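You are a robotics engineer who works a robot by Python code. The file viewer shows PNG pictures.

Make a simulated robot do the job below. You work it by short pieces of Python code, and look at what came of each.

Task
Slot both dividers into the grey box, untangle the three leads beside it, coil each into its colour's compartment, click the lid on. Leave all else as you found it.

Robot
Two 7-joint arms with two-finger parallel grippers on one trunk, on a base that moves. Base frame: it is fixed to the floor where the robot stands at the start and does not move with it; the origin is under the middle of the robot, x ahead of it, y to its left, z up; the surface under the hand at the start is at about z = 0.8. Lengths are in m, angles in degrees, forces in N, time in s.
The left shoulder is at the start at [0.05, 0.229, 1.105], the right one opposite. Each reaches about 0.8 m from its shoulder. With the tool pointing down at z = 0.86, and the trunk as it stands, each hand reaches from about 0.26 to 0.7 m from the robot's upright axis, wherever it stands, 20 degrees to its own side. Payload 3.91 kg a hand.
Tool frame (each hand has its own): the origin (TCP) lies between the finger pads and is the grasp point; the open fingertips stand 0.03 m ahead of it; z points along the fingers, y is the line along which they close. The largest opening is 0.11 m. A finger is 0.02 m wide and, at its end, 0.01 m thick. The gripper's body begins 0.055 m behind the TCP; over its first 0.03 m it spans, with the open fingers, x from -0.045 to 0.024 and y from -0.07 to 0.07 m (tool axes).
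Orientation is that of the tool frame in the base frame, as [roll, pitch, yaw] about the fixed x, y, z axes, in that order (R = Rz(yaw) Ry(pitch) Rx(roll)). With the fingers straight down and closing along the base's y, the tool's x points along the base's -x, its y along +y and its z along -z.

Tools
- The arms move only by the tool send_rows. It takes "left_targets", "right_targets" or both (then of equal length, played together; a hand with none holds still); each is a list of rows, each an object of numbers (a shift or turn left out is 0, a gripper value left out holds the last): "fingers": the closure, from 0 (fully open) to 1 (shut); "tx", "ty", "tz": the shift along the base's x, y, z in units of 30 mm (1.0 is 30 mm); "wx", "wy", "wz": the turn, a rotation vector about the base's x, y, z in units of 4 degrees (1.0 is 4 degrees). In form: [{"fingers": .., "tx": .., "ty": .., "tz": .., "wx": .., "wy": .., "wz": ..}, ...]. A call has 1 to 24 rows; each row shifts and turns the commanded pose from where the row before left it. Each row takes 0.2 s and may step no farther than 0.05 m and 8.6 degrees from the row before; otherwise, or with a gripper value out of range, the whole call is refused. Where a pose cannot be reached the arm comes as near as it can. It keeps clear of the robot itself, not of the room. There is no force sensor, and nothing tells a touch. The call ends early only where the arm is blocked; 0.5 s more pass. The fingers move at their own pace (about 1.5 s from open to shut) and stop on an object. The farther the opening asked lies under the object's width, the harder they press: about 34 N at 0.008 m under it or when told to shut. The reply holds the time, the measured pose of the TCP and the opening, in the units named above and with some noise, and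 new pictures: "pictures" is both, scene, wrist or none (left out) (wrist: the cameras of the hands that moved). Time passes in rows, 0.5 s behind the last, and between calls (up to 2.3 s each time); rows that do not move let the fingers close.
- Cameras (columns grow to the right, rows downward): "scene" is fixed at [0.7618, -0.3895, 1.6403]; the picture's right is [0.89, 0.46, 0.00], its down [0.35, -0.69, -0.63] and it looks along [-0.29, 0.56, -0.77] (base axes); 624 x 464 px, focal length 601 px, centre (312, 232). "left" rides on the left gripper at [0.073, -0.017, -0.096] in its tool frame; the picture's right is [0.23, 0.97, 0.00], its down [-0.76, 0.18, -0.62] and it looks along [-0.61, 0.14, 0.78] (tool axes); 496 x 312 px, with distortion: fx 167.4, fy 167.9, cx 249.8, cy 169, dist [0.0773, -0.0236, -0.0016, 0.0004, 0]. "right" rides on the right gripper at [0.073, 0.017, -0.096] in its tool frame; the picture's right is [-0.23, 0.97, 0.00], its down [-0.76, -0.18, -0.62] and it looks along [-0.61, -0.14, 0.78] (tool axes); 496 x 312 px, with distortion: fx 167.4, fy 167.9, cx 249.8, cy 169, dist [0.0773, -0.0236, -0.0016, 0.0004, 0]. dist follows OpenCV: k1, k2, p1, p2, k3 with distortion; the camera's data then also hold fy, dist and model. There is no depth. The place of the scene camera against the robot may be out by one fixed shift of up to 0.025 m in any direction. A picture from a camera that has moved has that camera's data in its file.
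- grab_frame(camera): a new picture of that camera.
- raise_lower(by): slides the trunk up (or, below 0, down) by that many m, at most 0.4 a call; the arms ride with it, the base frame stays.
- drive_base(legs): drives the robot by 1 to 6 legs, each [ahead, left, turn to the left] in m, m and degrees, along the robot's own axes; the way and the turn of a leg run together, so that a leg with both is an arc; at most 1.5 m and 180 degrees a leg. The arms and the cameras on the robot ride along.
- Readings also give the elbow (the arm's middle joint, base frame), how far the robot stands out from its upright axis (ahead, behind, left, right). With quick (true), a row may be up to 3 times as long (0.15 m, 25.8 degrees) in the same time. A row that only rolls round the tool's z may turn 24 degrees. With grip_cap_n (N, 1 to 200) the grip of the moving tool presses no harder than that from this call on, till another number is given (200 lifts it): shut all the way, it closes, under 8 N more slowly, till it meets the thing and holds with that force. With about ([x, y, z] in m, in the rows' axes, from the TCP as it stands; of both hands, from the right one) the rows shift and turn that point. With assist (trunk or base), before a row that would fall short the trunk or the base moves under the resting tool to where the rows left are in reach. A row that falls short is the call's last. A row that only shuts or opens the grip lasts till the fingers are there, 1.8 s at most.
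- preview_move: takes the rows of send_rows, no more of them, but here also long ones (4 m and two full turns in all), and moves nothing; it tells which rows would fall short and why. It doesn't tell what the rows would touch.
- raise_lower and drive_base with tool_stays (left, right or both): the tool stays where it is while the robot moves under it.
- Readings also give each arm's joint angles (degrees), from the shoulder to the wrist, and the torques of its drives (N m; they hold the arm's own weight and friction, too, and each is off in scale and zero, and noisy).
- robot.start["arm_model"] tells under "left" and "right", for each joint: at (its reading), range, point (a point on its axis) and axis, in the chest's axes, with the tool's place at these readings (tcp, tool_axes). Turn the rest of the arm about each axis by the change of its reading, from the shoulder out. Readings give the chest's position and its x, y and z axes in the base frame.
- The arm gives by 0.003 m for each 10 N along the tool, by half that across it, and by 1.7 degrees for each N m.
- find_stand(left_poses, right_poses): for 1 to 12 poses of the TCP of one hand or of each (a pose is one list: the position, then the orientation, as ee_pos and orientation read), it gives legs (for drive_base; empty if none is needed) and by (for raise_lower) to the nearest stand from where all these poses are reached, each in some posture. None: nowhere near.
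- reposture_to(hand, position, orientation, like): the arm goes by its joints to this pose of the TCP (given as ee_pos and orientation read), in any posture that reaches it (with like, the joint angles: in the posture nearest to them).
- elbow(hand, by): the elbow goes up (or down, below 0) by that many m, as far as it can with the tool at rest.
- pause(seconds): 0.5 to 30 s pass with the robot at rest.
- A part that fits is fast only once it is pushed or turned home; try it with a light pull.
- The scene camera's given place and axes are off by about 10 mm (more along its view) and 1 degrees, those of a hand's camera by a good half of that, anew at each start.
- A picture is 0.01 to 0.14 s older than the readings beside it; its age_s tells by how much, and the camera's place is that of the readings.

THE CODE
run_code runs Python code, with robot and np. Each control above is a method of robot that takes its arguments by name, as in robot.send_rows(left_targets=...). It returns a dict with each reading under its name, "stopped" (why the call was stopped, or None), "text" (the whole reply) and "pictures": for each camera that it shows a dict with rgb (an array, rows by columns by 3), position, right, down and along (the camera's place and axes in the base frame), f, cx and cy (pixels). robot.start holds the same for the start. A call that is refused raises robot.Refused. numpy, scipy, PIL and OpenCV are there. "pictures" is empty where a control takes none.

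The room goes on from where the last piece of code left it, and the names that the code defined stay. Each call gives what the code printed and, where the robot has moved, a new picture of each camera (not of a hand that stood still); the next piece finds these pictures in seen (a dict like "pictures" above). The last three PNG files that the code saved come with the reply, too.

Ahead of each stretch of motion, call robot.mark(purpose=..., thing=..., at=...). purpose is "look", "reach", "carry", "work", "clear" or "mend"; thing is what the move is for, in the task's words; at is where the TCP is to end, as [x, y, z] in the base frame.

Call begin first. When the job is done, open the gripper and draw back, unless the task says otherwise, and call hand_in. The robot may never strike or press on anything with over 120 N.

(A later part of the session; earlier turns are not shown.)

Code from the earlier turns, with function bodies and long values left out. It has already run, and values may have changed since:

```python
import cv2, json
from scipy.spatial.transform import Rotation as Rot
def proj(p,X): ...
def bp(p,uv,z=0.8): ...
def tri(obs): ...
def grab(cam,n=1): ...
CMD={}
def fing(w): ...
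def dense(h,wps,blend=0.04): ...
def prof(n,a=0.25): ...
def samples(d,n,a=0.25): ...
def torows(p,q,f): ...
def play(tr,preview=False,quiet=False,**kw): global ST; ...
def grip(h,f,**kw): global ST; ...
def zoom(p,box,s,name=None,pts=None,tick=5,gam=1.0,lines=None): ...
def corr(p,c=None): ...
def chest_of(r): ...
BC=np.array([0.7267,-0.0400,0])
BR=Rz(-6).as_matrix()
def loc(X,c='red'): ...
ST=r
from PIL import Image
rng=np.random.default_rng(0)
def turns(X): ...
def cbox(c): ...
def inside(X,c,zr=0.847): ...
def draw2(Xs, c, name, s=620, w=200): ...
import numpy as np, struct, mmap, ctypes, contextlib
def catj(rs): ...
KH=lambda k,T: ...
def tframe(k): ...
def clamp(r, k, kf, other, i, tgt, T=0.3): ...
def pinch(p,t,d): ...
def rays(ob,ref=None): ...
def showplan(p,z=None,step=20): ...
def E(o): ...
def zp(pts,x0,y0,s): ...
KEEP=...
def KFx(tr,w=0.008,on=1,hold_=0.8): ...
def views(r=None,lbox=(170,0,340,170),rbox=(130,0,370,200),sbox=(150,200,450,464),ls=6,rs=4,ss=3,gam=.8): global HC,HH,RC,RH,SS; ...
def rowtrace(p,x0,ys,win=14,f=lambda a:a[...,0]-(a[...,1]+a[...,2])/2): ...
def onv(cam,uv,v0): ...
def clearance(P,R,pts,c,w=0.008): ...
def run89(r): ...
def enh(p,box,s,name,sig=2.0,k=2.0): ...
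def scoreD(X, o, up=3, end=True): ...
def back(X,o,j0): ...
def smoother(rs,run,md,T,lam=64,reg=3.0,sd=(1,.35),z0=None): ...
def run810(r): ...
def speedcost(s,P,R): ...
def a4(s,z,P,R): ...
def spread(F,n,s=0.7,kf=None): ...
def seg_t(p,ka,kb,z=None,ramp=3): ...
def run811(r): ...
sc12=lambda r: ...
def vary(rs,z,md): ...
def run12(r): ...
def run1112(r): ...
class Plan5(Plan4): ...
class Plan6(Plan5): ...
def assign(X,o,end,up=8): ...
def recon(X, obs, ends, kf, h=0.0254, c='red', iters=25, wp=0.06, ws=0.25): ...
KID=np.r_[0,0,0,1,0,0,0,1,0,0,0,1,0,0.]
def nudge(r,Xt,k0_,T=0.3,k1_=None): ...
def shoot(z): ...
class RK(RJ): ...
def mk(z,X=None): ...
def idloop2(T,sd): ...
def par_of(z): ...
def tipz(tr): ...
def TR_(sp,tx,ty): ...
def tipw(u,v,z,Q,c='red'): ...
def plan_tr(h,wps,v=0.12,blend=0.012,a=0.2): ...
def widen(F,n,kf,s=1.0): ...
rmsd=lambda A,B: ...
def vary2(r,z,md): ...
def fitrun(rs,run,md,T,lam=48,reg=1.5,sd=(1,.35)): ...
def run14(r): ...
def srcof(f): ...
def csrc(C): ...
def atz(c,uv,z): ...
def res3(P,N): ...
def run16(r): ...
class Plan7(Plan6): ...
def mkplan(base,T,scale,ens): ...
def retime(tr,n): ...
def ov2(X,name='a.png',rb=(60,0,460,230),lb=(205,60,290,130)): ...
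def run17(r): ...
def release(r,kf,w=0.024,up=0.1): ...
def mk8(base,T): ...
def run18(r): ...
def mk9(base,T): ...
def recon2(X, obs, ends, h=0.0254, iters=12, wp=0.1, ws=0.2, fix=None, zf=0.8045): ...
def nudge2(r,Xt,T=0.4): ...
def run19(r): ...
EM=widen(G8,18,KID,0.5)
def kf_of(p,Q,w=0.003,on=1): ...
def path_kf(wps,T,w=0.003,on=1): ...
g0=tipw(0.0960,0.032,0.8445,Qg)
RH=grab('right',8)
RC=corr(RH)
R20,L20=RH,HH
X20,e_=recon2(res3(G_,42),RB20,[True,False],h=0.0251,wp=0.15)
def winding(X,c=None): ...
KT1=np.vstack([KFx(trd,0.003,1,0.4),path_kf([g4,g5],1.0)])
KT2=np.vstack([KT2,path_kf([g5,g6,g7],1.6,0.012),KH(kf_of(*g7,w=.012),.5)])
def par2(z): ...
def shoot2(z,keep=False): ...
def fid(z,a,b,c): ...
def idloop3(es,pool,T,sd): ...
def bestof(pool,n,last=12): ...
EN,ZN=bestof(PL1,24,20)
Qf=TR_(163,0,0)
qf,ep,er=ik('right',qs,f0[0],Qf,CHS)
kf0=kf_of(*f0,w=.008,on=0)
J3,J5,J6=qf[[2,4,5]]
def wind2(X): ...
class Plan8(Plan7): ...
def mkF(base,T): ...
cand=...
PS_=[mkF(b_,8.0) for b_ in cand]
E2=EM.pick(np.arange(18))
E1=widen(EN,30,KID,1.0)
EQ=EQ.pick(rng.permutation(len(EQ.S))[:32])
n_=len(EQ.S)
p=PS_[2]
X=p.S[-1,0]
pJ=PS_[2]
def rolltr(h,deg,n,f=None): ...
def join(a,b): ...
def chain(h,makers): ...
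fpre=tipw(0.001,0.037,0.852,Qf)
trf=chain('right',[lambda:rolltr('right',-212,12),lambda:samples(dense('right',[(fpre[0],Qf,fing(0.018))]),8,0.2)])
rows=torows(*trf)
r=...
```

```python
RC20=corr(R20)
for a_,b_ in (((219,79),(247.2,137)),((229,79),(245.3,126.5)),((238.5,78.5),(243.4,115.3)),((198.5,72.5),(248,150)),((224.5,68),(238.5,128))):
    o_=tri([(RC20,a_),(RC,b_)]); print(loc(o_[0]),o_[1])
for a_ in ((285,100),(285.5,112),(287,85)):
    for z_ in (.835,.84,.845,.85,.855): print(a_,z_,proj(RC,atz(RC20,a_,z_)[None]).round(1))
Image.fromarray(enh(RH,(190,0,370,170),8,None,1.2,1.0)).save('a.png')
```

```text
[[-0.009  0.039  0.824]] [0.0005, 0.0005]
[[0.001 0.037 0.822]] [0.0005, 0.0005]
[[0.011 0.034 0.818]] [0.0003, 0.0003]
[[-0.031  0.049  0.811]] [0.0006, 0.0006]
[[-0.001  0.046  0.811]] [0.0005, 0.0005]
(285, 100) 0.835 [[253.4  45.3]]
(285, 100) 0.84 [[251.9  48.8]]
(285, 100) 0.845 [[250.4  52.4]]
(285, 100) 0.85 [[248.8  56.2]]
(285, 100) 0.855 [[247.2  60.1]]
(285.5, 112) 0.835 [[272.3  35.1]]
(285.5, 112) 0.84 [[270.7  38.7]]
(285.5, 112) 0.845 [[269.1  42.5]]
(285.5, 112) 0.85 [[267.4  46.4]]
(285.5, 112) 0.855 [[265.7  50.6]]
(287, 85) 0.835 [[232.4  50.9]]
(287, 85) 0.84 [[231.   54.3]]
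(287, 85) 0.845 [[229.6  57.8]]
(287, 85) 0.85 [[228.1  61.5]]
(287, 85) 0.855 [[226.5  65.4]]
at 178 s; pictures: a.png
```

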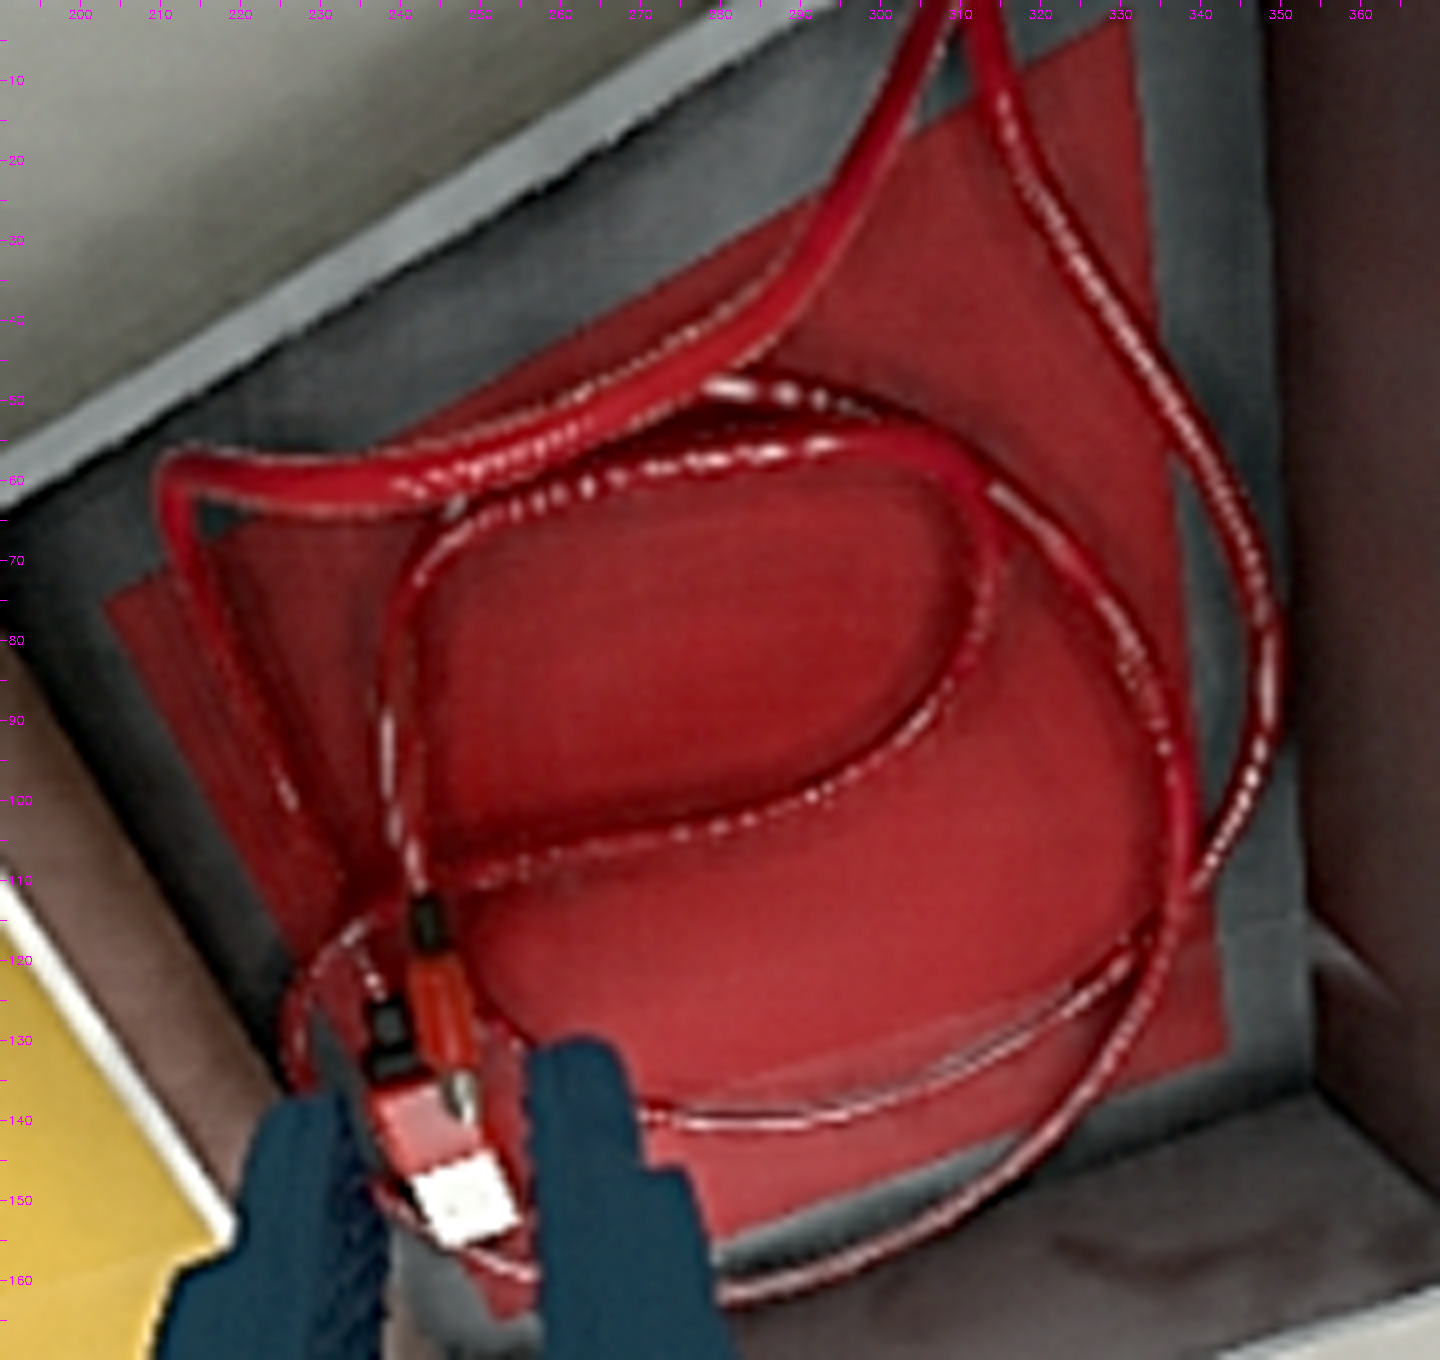

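```python
f0=tipw(0.0015,0.0362,0.8145,Qf)
robot.mark(purpose='reach',thing='red lead: its small plug',at=[float(a) for a in f0[0]])
r=play({'right':plan_tr('right',[(f0[0],Qf,fing(0.016))],v=0.05)})
grip('right',1.0)
RH=grab('right',3); RC=corr(RH); zoom(RH,(170,40,340,200),6,'a.png',gam=.8)
qf=np.array(ST['right_joint angles']); CHS=chest_of(ST)
trs=seg_t(pJ,0,pJ.n); print(len(trs[0])-1); print(tipz(trs)[::2].round(3).tolist())
r=play({'right':trs},preview=True)
```

```text
t 179.7 stopped None
right [0.7173, -0.1441, 0.8466] [179.8, 0.2, -17.3] open 0.0158 err mm [0.1 0.9 2.1] deg [-0.1  0.3 -0.3]
   J [73.9, 8.1, -113.4, 52.3, 92.6, -60.2, -121.9] T [13.16, -1.6, 5.57, -2.38, -0.43, 0.3, 0.06] elb [0.5077, -0.3004, 1.1859]
t 180.5 stopped None
right [0.7172, -0.1438, 0.8465] [179.8, 0.2, -17.3] open 0.0044 err mm [0.  1.2 2. ] deg [-0.1  0.3 -0.3]
   J [73.9, 8.1, -113.4, 52.3, 92.6, -60.2, -121.9] T [14.19, -0.98, 5.56, -2.2, -0.31, 0.14, 0.02] elb [0.5077, -0.3004, 1.1859]
40
[[-0.006, 0.052, 0.814], [0.007, 0.039, 0.823], [0.032, -0.027, 0.85], [0.061, -0.07, 0.881], [0.076, -0.108, 0.907], [0.079, -0.134, 0.924], [0.07, -0.15, 0.931], [0.055, -0.16, 0.931], [0.037, -0.166, 0.923], [0.018, -0.173, 0.909], [0.001, -0.177, 0.892], [-0.01, -0.169, 0.878], [-0.025, -0.155, 0.871], [-0.021, -0.1, 0.871], [-0.019, -0.032, 0.876], [-0.025, 0.029, 0.882], [-0.029, 0.04, 0.881], [-0.04, 0.051, 0.873], [-0.049, 0.042, 0.861], [-0.054, 0.026, 0.85], [-0.05, 0.047, 0.847]]
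40 rows: every row is in reach
at 181 s; pictures: scene, right, a.png
```

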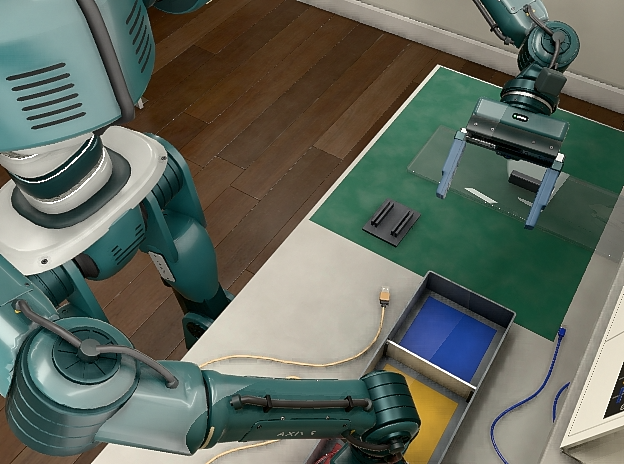

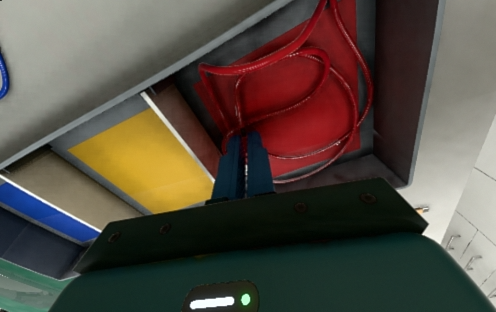

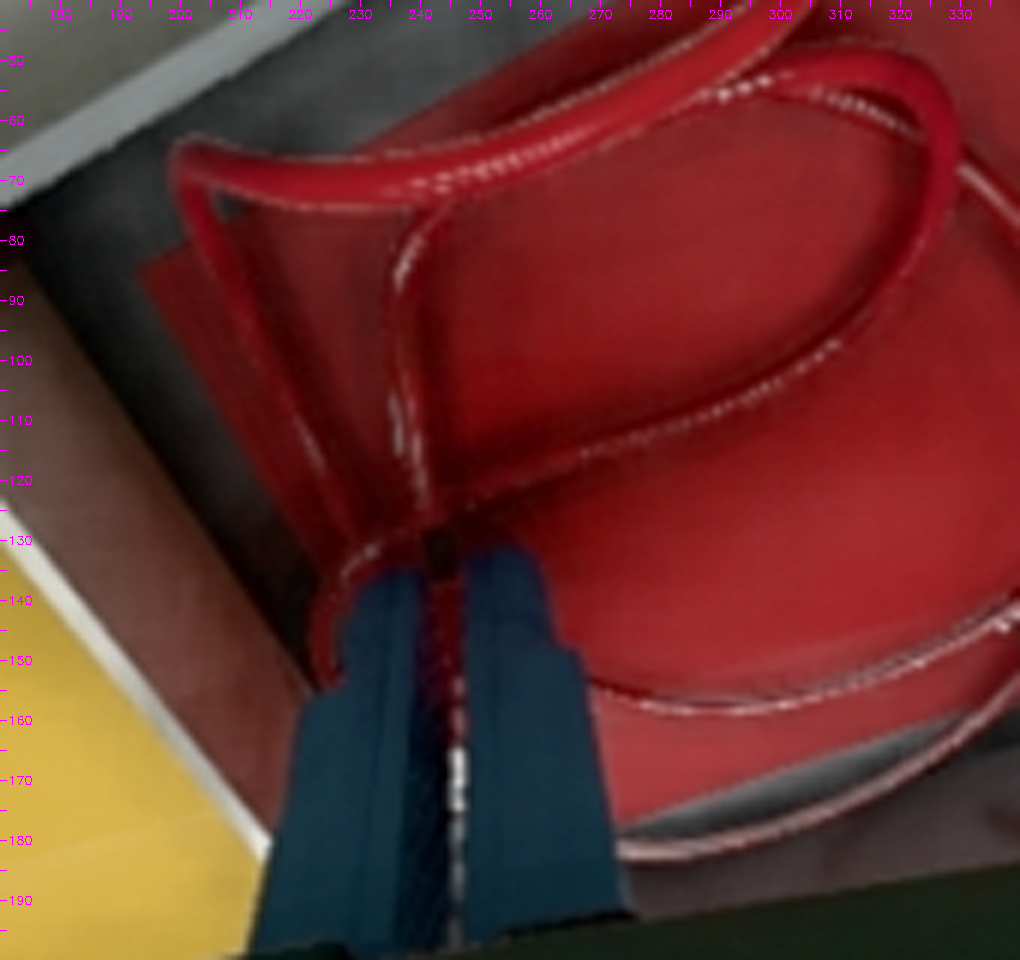

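```python
P_=trs[0].copy(); k_=np.arange(len(P_)); bump=np.sin(np.pi*np.clip(k_/11,0,1))**2
P_+=np.outer(bump,BR@[-0.026,0.015,0.012]); trs2=(P_,trs[1],trs[2])
print(tipz(trs2)[:12].round(3).tolist())
for t_ in (trs,trs2):
    r_=EQ.pick(np.arange(32)); K_=KFx(t_,0.005); S_=r_.run(K_,None,4); r2=release(r_,K_[-1]); X=r2.X; print((~inside(X,'red')).sum(1),turns(X).round(1),winding(X).round(1))
draw2(np.array([S_[k][:9] for k in range(4)]),'red','a.png',s=600,w=220)
print(max(np.linalg.norm(np.diff(P_,axis=0),axis=1)),max(4*np.linalg.norm([a['wx'],a['wy'],a['wz']]) for a in torows(*trs2)))
```

```text
[[-0.006, 0.052, 0.814], [-0.004, 0.05, 0.818], [-0.0, 0.043, 0.827], [0.008, 0.03, 0.841], [0.011, -0.015, 0.859], [0.023, -0.035, 0.877], [0.035, -0.056, 0.892], [0.049, -0.078, 0.905], [0.062, -0.099, 0.914], [0.072, -0.118, 0.92], [0.077, -0.133, 0.925], [0.075, -0.144, 0.929]]
[0 0 0 1 0 0 0 0 0 0 1 1 1 2 0 2 0 2 2 2 7 0 1 2 1 1 1 0 0 1 7 1] [2.9 2.8 2.9 2.8 2.9 2.9 2.9 3.  2.9 2.9 2.9 2.9 2.9 2.9 2.9 3.  2.9 2.9 2.9 2.9 2.8 2.9 2.9 2.9 2.8 2.8 2.9 2.9 2.9 2.9 2.9 2.9] [3.  3.1 3.1 3.  3.1 3.1 3.  3.2 3.  3.  3.  3.  3.  3.1 3.1 3.1 3.  2.1 3.1 3.  3.1 3.1 3.  3.  3.1 3.1 3.  3.1 3.  3.1 3.1 3. ]
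[1 2 0 1 0 0 1 0 1 1 1 1 1 1 0 1 0 2 0 2 8 1 1 1 0 2 3 0 0 1 7 1] [2.9 2.9 2.9 2.9 2.9 2.9 2.9 2.  3.  2.8 2.9 2.9 3.  2.9 2.9 3.  2.9 2.9 2.9 2.9 2.9 2.9 2.9 2.9 2.8 3.  2.9 3.  3.  3.  2.9 3. ] [3.1 2.1 3.1 3.1 3.1 3.1 3.  3.2 3.1 3.  3.  3.1 3.1 3.1 3.1 3.1 3.  2.  3.1 3.1 3.2 3.1 3.  3.  3.1 2.1 3.  3.1 3.1 3.2 3.  3.1]
0.03207823747978931 6.421776687377768
at 181 s; pictures: a.png
```

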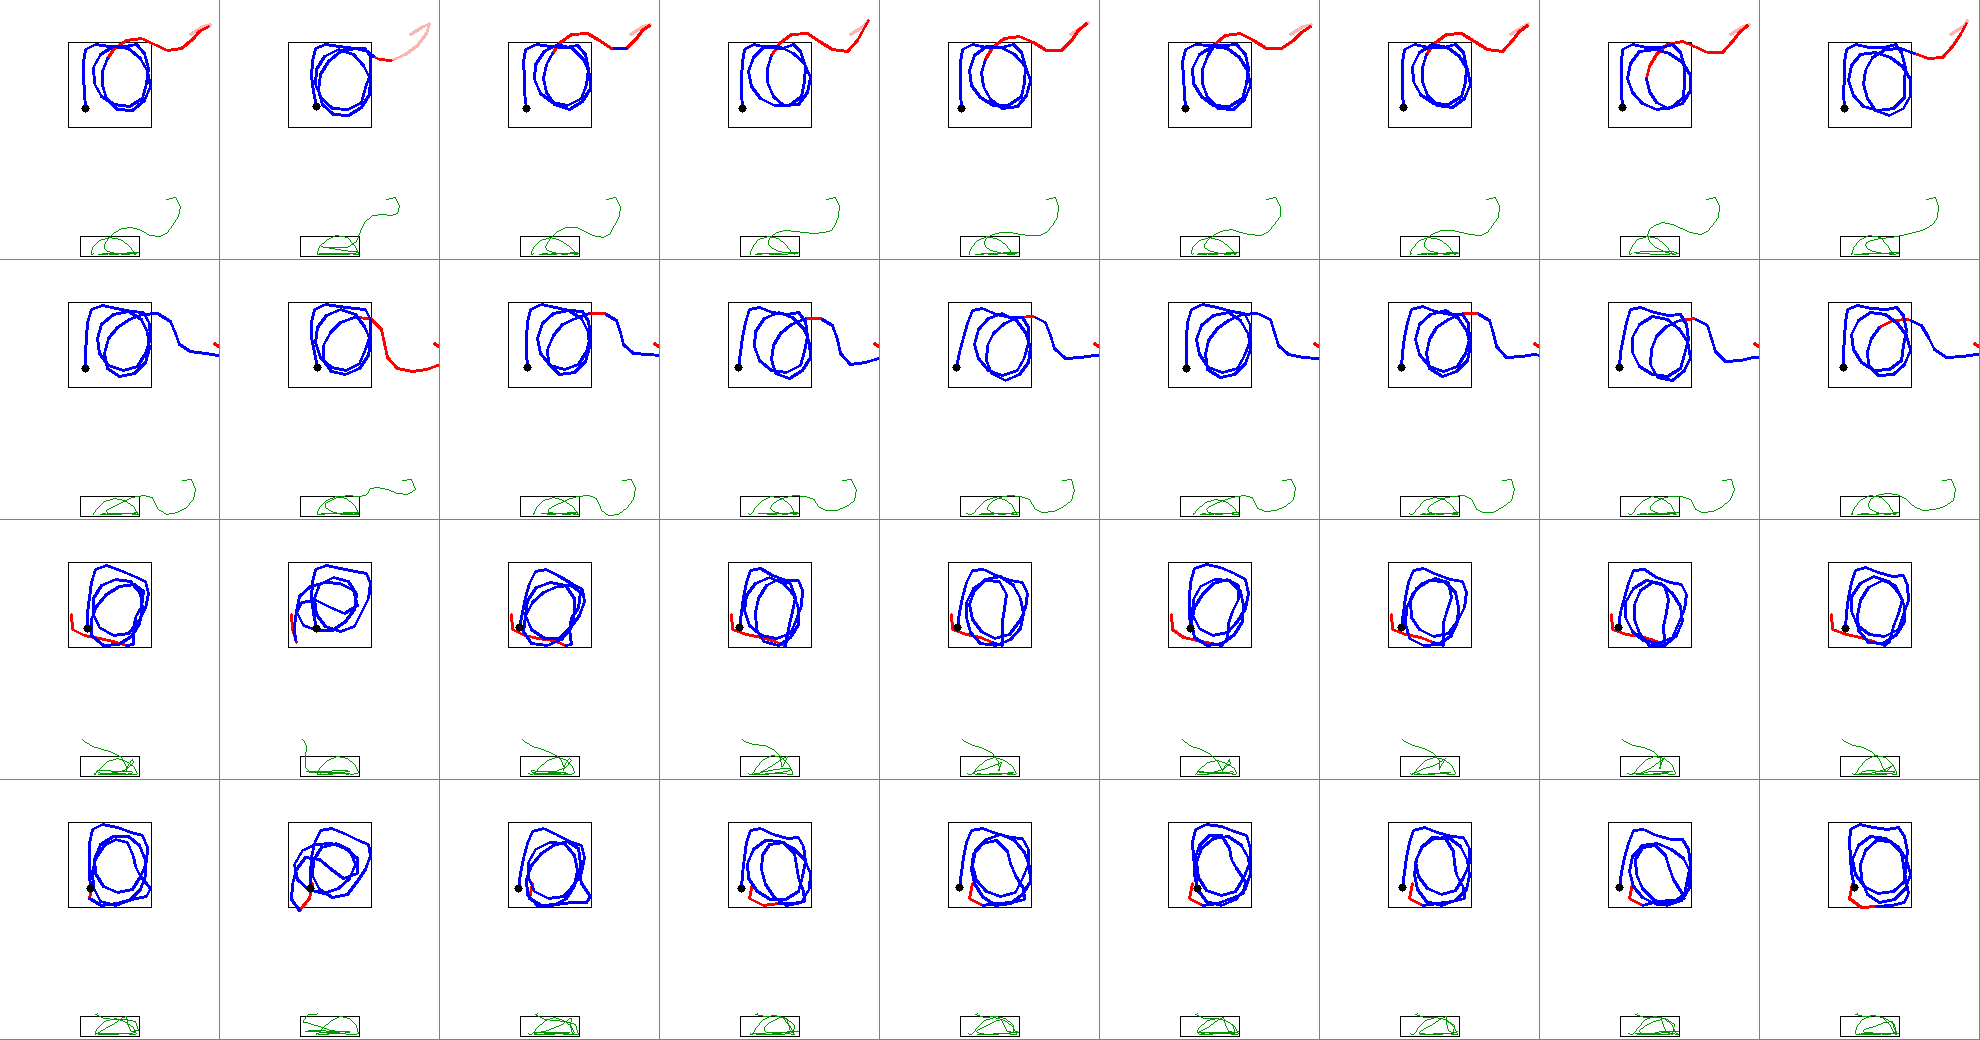

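```python
P_=trs[0].copy()+np.outer(bump,BR@[-0.02,0.01,0.009]); trs2=(P_,trs[1],trs[2])
def cut(tr,a,b): return tr[0][a:b+1],tr[1][a:b+1],tr[2][a:b+1]
robot.mark(purpose='work',thing='red lead: lay its last turn round in the coil',at=[float(a) for a in trs2[0][-1]])
r=play({'right':cut(trs2,0,20)}); KXs1=KFx(cut(trs2,0,20),0.005)
views(lbox=(200,30,300,130),rbox=(60,0,440,230),sbox=(280,390,460,464),ls=8,rs=3,ss=6)
```

```text
t 185.3 stopped None
right [0.6967, -0.3674, 0.926] [-171.5, -1.6, -118.0] open 0.0044 err mm [-1.4  1.7  1.5] deg [-0.1 -0.1 -0. ]
   J [87.8, 41.9, -118.3, 78.1, 85.4, -57.6, -28.0] T [12.9, -0.05, 6.94, -3.05, -0.42, 0.2, 0.05] elb [0.4377, -0.463, 1.261]
at 186 s; pictures: scene, right, a.png, b.png
```

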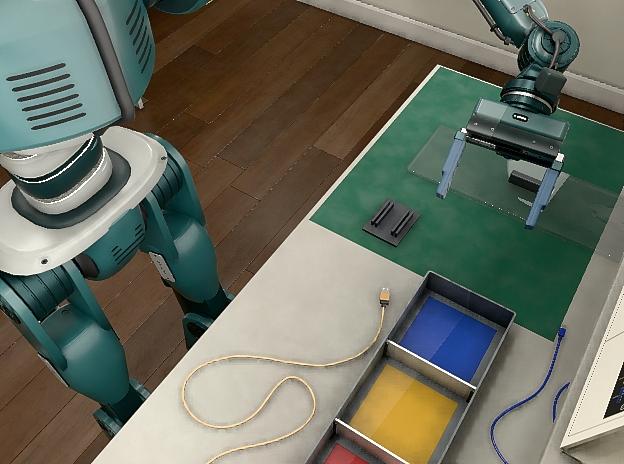

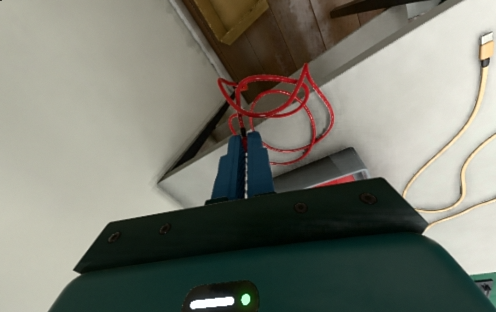

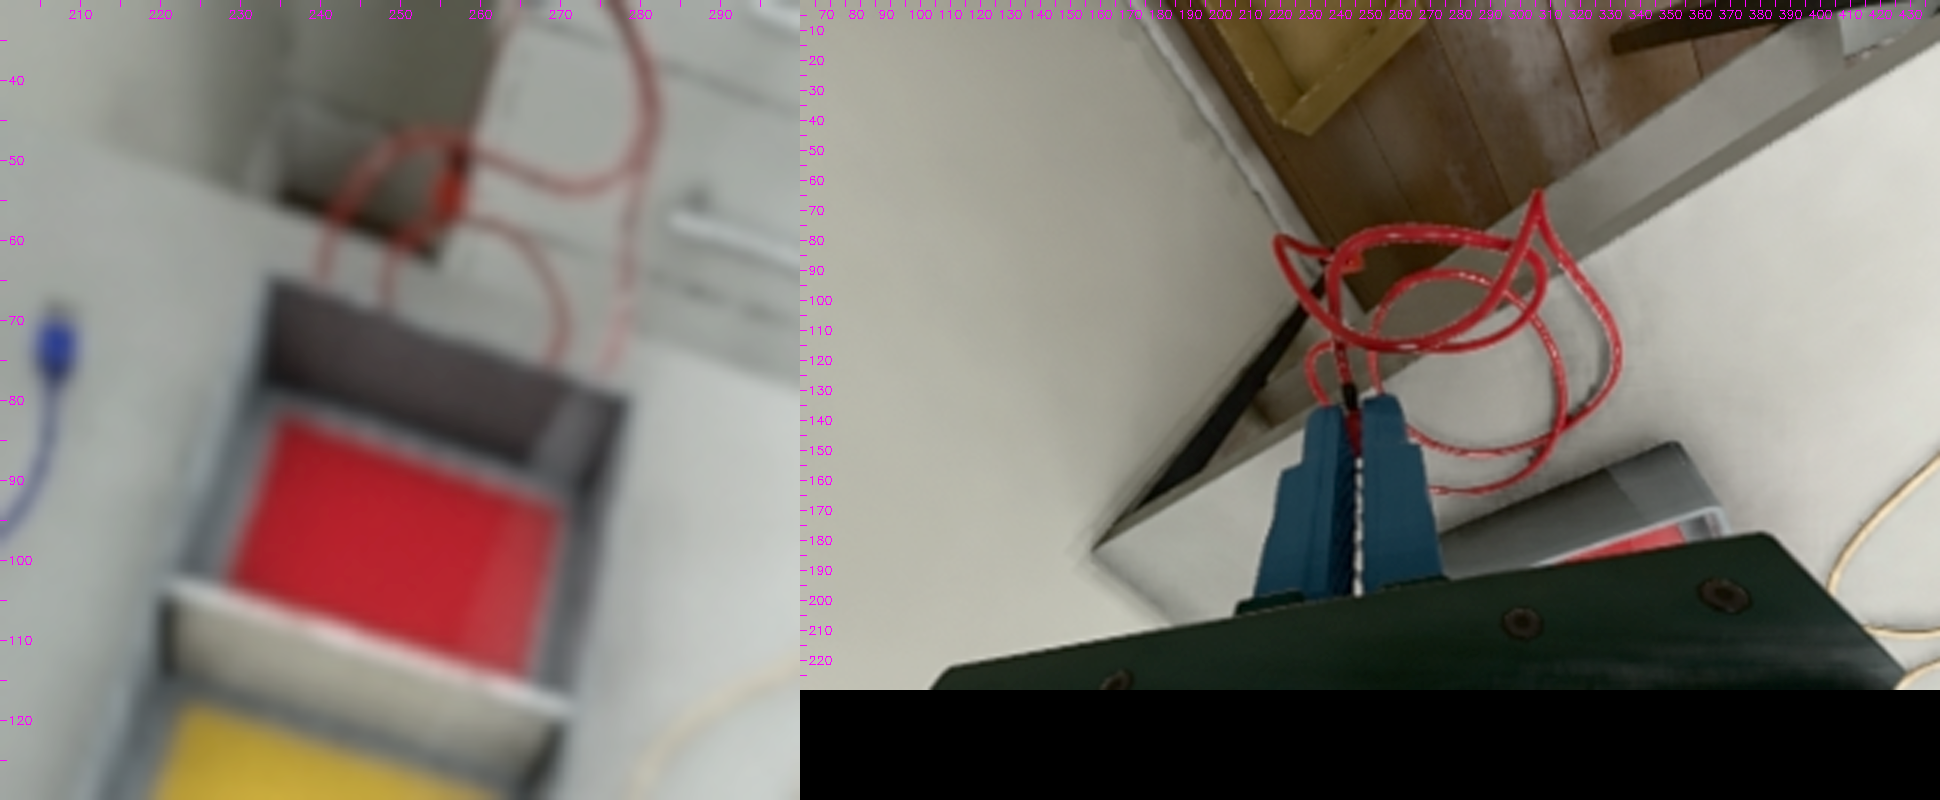

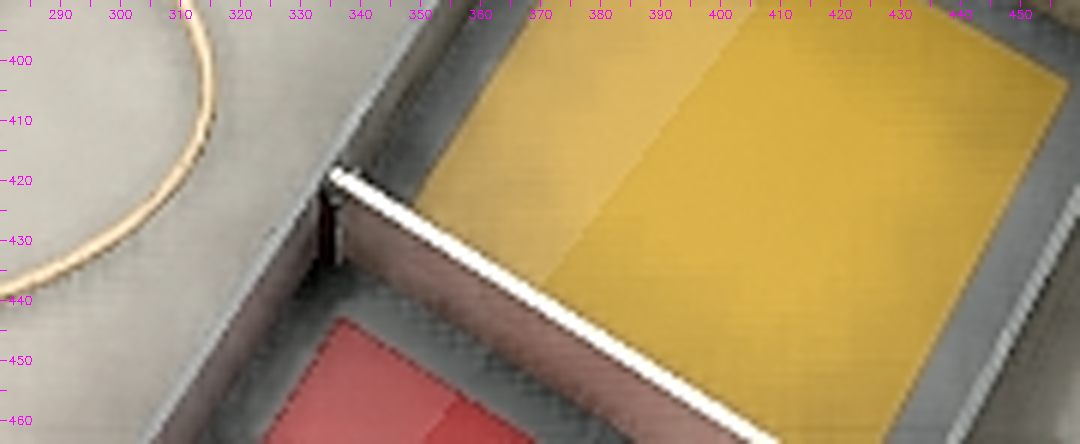

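```python
RH=grab('right',8); RC=corr(RH); HH=grab('left',8); HC=corr(HH); R21,L21=RH,HH
Image.fromarray(enh(RH,(200,50,350,180),10,None,1.2,1.0)).save('a.png')
Image.fromarray(enh(HH,(225,0,300,90),14,None,1.6,2.0)).save('b.png')
Image.fromarray(cv2.resize(HH['rgb'],None,fx=3,fy=3,interpolation=cv2.INTER_CUBIC)).save('c.png')
```

```text
at 186 s; pictures: a.png, b.png, c.png
```

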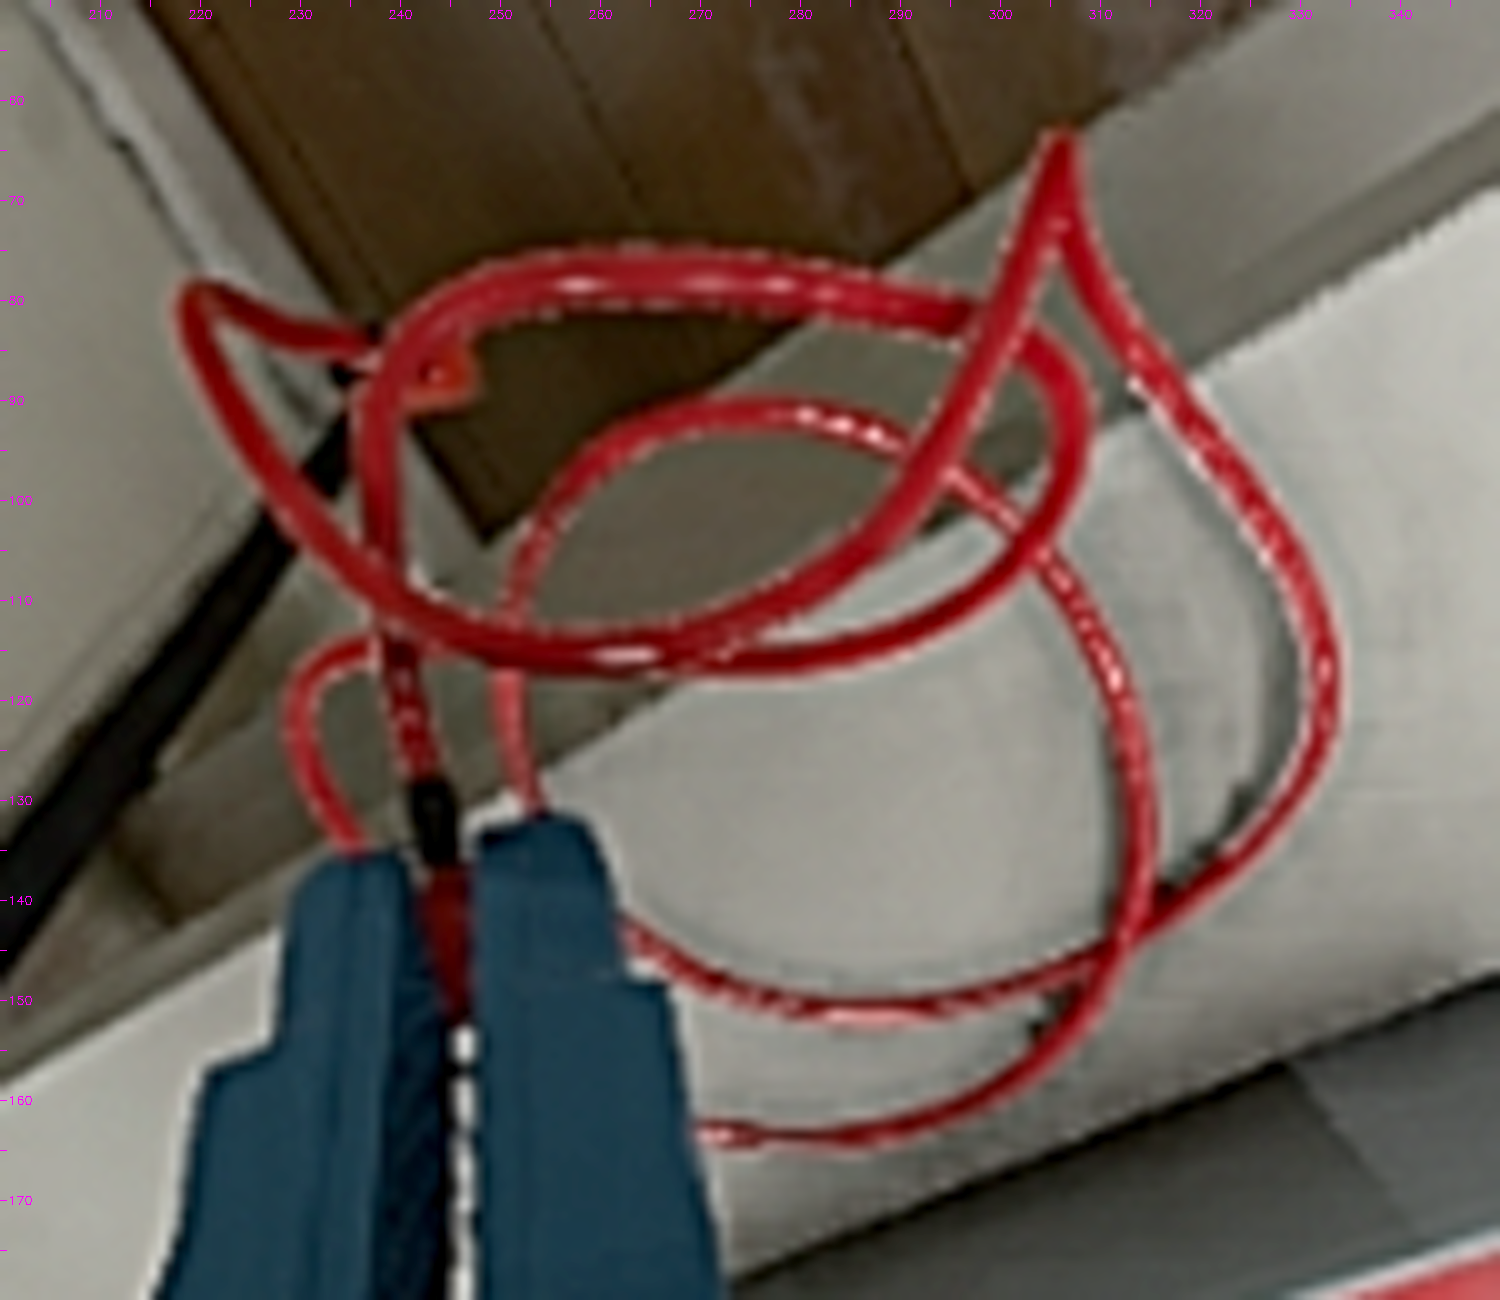

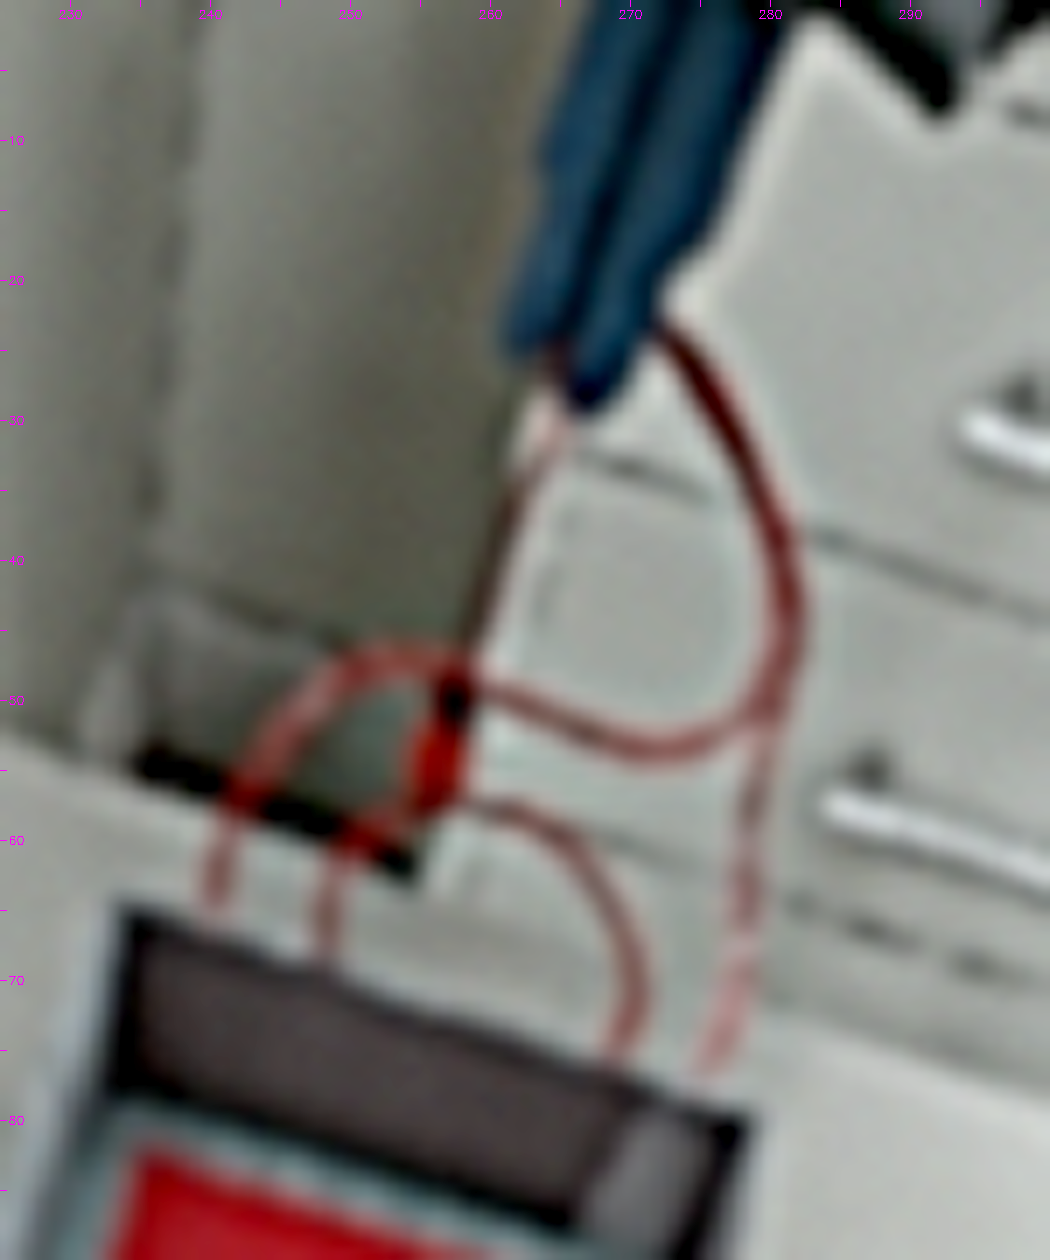

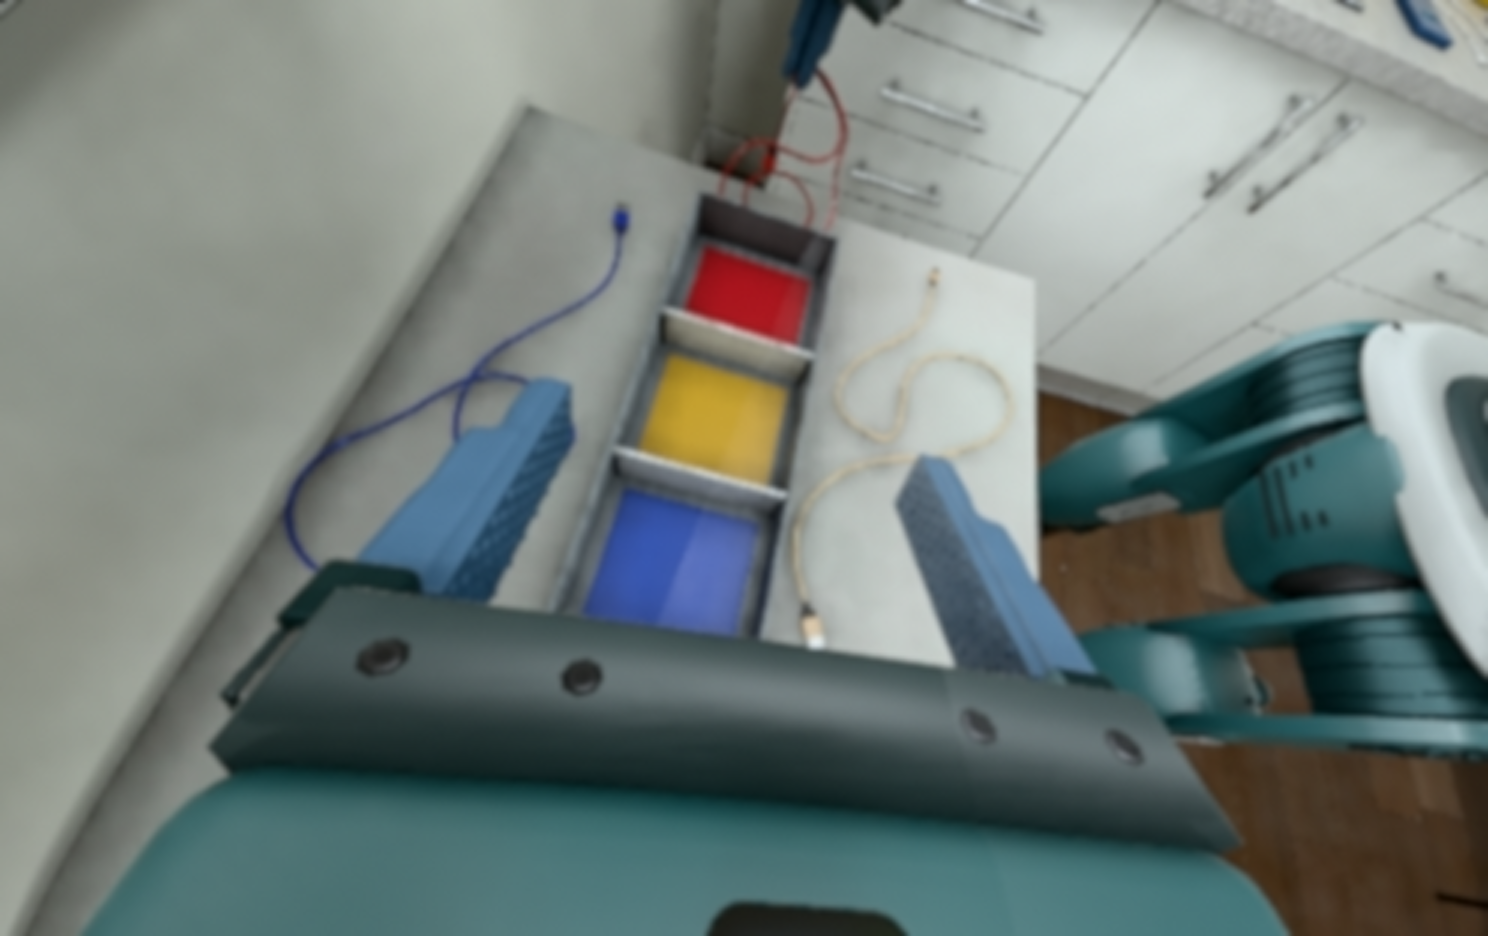

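```python
tR=[(432,820,.899),(400,660,.899),(378,500,.898),(380,390,.897),(440,315,.895),(560,280,.893),(720,280,.888),(880,300,.88),(1010,330,.872),(1070,400,.862),(1060,500,.85),(990,590,.84),(880,645,.835),(720,665,.835),(420,650,.835),(330,665,.83),(297,720,.822),(320,800,.814),(355,850,.81),(700,1132,.801),(850,1137,.801),(1000,1090,.801),(1100,990,.803),(1140,850,.806),(1120,690,.81),(1050,560,.814),(930,460,.818),(790,412,.82),(650,430,.818),(550,520,.814),(510,640,.81),(520,770,.805),(630,935,.802),(730,995,.801),(870,1015,.801),(1020,985,.801),(1150,920,.801),(1270,820,.804),(1325,700,.81),(1290,570,.82),(1190,440,.835),(1100,300,.85),(1062,150,.87),(1020,290,.89),(950,430,.9),(870,545,.905),(740,620,.907),(620,652,.907),(480,635,.905),(370,575,.902),(260,450,.89),(195,320,.87),(280,335,.845),(360,345,.825),(450,375,.79)]
ptsR=zp([t[:2] for t in tR],200,50,10)
ptsL=zp([(660,320),(740,440),(790,600),(770,700),(680,750),(590,735),(480,690),(390,660),(300,720),(235,820),(215,900),(615,1060),(635,980),(600,880),(520,815),(420,810),(345,860),(325,960),(710,1070),(740,950),(755,800),(780,620),(735,430),(660,320),(545,400),(500,540),(458,690),(433,770),(420,830)],225,0,14)
OB21=[(RC,ptsR),(HC,ptsL)]; RB21=rays(OB21)
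kf21=kf_of(np.array(ST['right_ee_pos']),E(ST['right_orientation']),0.005); P_,R_=tframe(kf21); ATT1=(0,np.array([-0.012,0,0.025]),np.array([1.,0,0]),np.array([0,1.,0]))
n0=P_+R_@ATT1[1]; n1=n0+R_[:,0]*0.0254
G_=np.vstack([n0,(np.array([atz(RC,uv,t[2]) for uv,t in zip(ptsR,tR)])-BC)@BR]); print(np.linalg.norm(np.diff(G_,axis=0),axis=1).sum())
X21,e_=recon2(res3(G_,42),RB21,[True,True],h=0.0252,wp=0.05,iters=20,zf=0.0,fix=[(0,n0,2),(1,n1,1)]); print(e_); print(np.round(X21-cbox('red')*[1,1,0],3).tolist())
ov2(X21,rb=(190,40,360,190),lb=(225,0,300,90))
def draw3(Xs,c,name,s=900,w=330,hh=330):
    rows=[]
    for view in range(3):
        T=[]
        for X in Xs:
            L=X-cbox(c)*[1,1,0]; im=np.full((hh,w,3),255,np.uint8); cv_=L[:,1].mean()*.5; cu=L[:,0].mean()*.5
            f=[lambda p:(int(w/2-(p[1]-cv_)*s),int(hh/2-(p[0]-cu)*s)),lambda p:(int(w/2-(p[1]-cv_)*s),int(hh-40-(p[2]-.8)*s)),lambda p:(int(w/2+(p[0]-cu)*s),int(hh-40-(p[2]-.8)*s))][view]
            cv2.rectangle(im,f((.07,.069,.8)),f((-.07,-.069,.847)),(0,0,0),1)
            for j in np.argsort([L[:,2],-L[:,0],-L[:,1]][view][:-1]+[L[:,2],-L[:,0],-L[:,1]][view][1:]):
                t=j/(len(L)-1); cv2.line(im,f(L[j]),f(L[j+1]),(255,255,255),5); cv2.line(im,f(L[j]),f(L[j+1]),(int(255*(1-t)),int(150*np.sin(np.pi*t)),int(255*t)),2)
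            cv2.circle(im,f(L[-1]),4,(0,0,0),-1); im[-1]=128; im[:,-1]=128; T.append(im)
        rows.append(np.hstack(T))
    Image.fromarray(np.vstack(rows)).save(name)
draw3([X21,X20],'red','b.png')
```

```text
1.062604839062573
[0.9 3.5]
[[0.012, -0.179, 0.901], [0.002, -0.202, 0.902], [-0.009, -0.225, 0.898], [-0.029, -0.224, 0.883], [-0.043, -0.207, 0.871], [-0.051, -0.19, 0.855], [-0.04, -0.173, 0.84], [-0.017, -0.173, 0.83], [0.004, -0.186, 0.831], [0.025, -0.199, 0.828], [0.047, -0.196, 0.815], [0.057, -0.175, 0.807], [0.06, -0.151, 0.803], [0.056, -0.126, 0.801], [0.043, -0.104, 0.799], [0.022, -0.09, 0.799], [-0.003, -0.087, 0.798], [-0.025, -0.098, 0.798], [-0.038, -0.12, 0.799], [-0.043, -0.144, 0.802], [-0.039, -0.169, 0.804], [-0.025, -0.19, 0.804], [-0.002, -0.199, 0.804], [0.021, -0.188, 0.803], [0.033, -0.167, 0.799], [0.033, -0.142, 0.798], [0.021, -0.12, 0.799], [0.0, -0.105, 0.798], [-0.024, -0.1, 0.796], [-0.049, -0.108, 0.797], [-0.063, -0.127, 0.803], [-0.063, -0.15, 0.814], [-0.059, -0.171, 0.826], [-0.056, -0.192, 0.839], [-0.056, -0.208, 0.859], [-0.047, -0.203, 0.882], [-0.025, -0.201, 0.896], [-0.004, -0.214, 0.894], [0.006, -0.231, 0.877], [0.013, -0.238, 0.854], [0.013, -0.232, 0.83], [0.015, -0.225, 0.806], [0.015, -0.215, 0.782]]
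at 186 s; pictures: a.png, b.png
```

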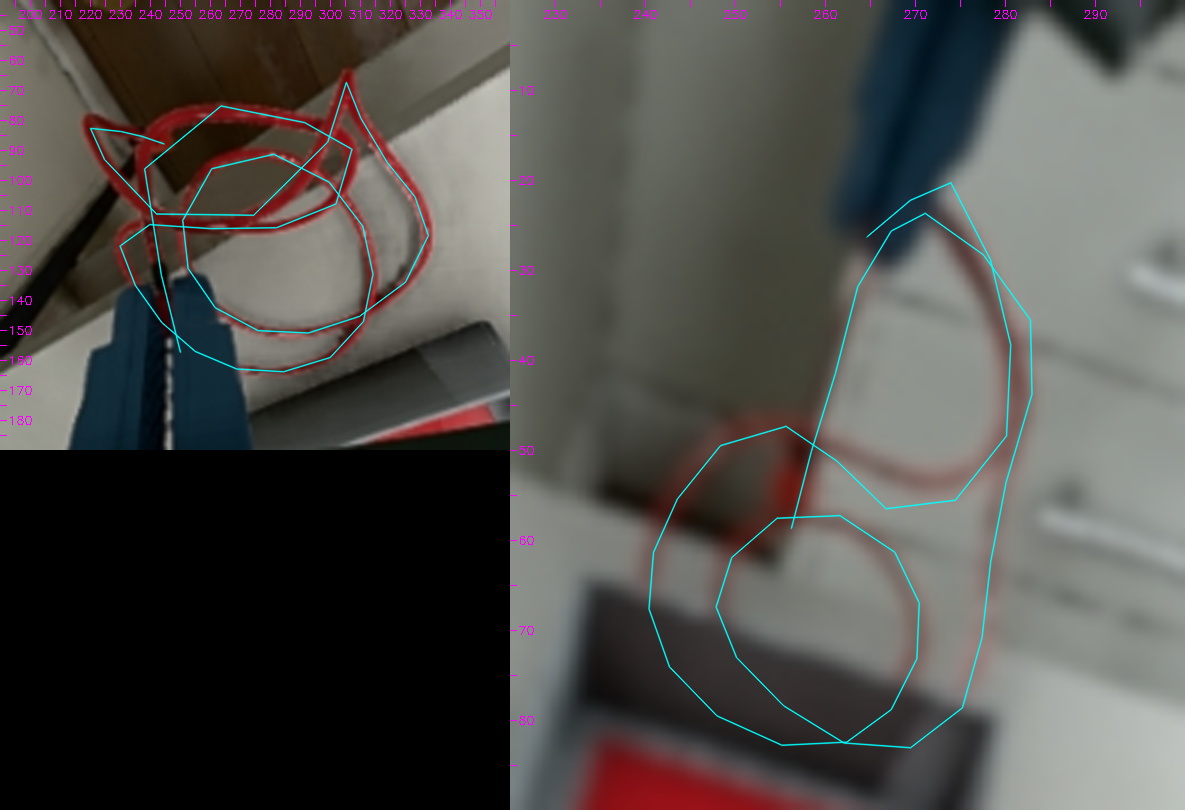

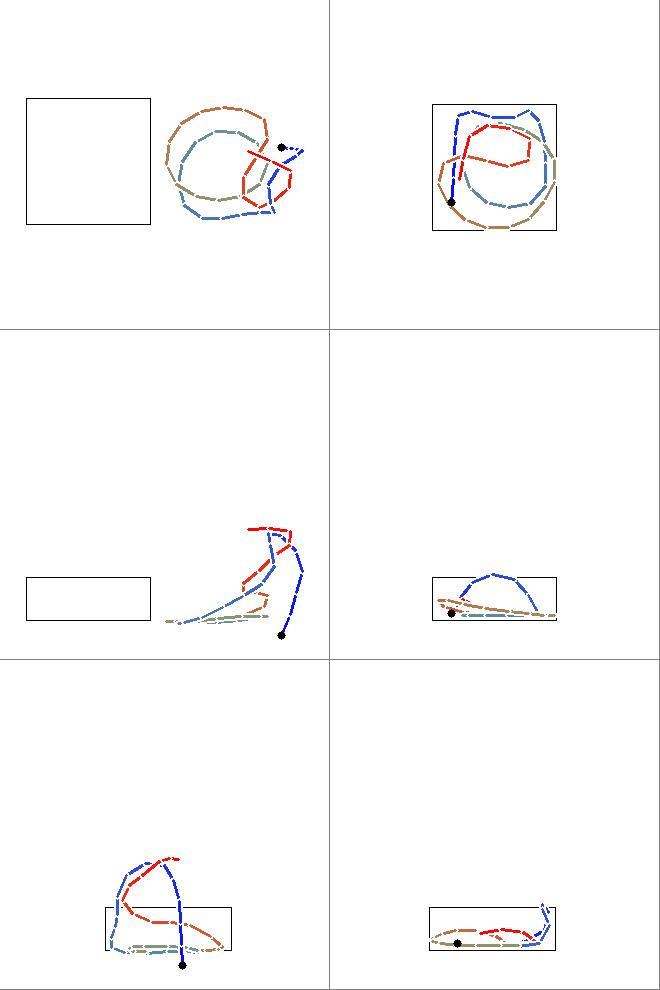

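```python
cb=cbox('red')*[1,1,0]
hk=(atz(RC,(238.5,110.5),0.9065)-BC)@BR; print(hk-cb)
Xg_=X21.copy(); Xg_[35:40,2]+=[.006,.01,.012,.008,.004]; Xg_[2,2]=0.895
X21,e_=recon2(Xg_,RB21,[True,True],h=0.0254,wp=0.05,iters=12,zf=0.0,fix=[(0,n0,2),(1,n1,2),(37,hk+[0,0,.001],1.5),(2,n1+R_[:,0]*.0245+[0,0,-.006],1.)]+[(j,np.r_[X21[j,:2],0.8005],np.array([0,0,1.])) for j in (14,15,16,17,25,26,27,28,29)]); print(e_); print(np.round(X21-cb,3).tolist())
print('table edge at', loc(bp(RC,np.array([(254,128.),(290,107),(320,88),(200,160)]),0.798)))
draw3([X21],'red','b.png',s=1400,w=400,hh=330)
```

```text
[-0.0066 -0.2181  0.9065]
[1.1 4.8]
[[0.012, -0.178, 0.901], [0.002, -0.202, 0.902], [-0.009, -0.225, 0.896], [-0.029, -0.224, 0.881], [-0.043, -0.207, 0.869], [-0.051, -0.189, 0.853], [-0.04, -0.172, 0.838], [-0.017, -0.172, 0.828], [0.004, -0.186, 0.831], [0.025, -0.2, 0.828], [0.047, -0.196, 0.815], [0.058, -0.175, 0.806], [0.061, -0.151, 0.801], [0.057, -0.126, 0.8], [0.043, -0.105, 0.8], [0.022, -0.091, 0.8], [-0.003, -0.087, 0.8], [-0.026, -0.098, 0.8], [-0.039, -0.12, 0.799], [-0.043, -0.145, 0.802], [-0.039, -0.169, 0.805], [-0.026, -0.191, 0.805], [-0.002, -0.2, 0.805], [0.021, -0.189, 0.804], [0.033, -0.167, 0.799], [0.034, -0.142, 0.8], [0.021, -0.12, 0.8], [0.0, -0.106, 0.8], [-0.025, -0.102, 0.8], [-0.049, -0.108, 0.8], [-0.064, -0.128, 0.804], [-0.063, -0.151, 0.815], [-0.059, -0.172, 0.828], [-0.056, -0.193, 0.841], [-0.056, -0.208, 0.862], [-0.044, -0.202, 0.884], [-0.026, -0.202, 0.902], [-0.007, -0.218, 0.906], [0.002, -0.231, 0.887], [0.009, -0.238, 0.863], [0.01, -0.232, 0.838], [0.013, -0.225, 0.814], [0.014, -0.216, 0.79]]
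table edge at [[ 0.03  -0.167  0.798]
 [-0.025 -0.166  0.798]
 [-0.063 -0.167  0.798]
 [ 0.145 -0.167  0.798]]
at 186 s; pictures: b.png
```

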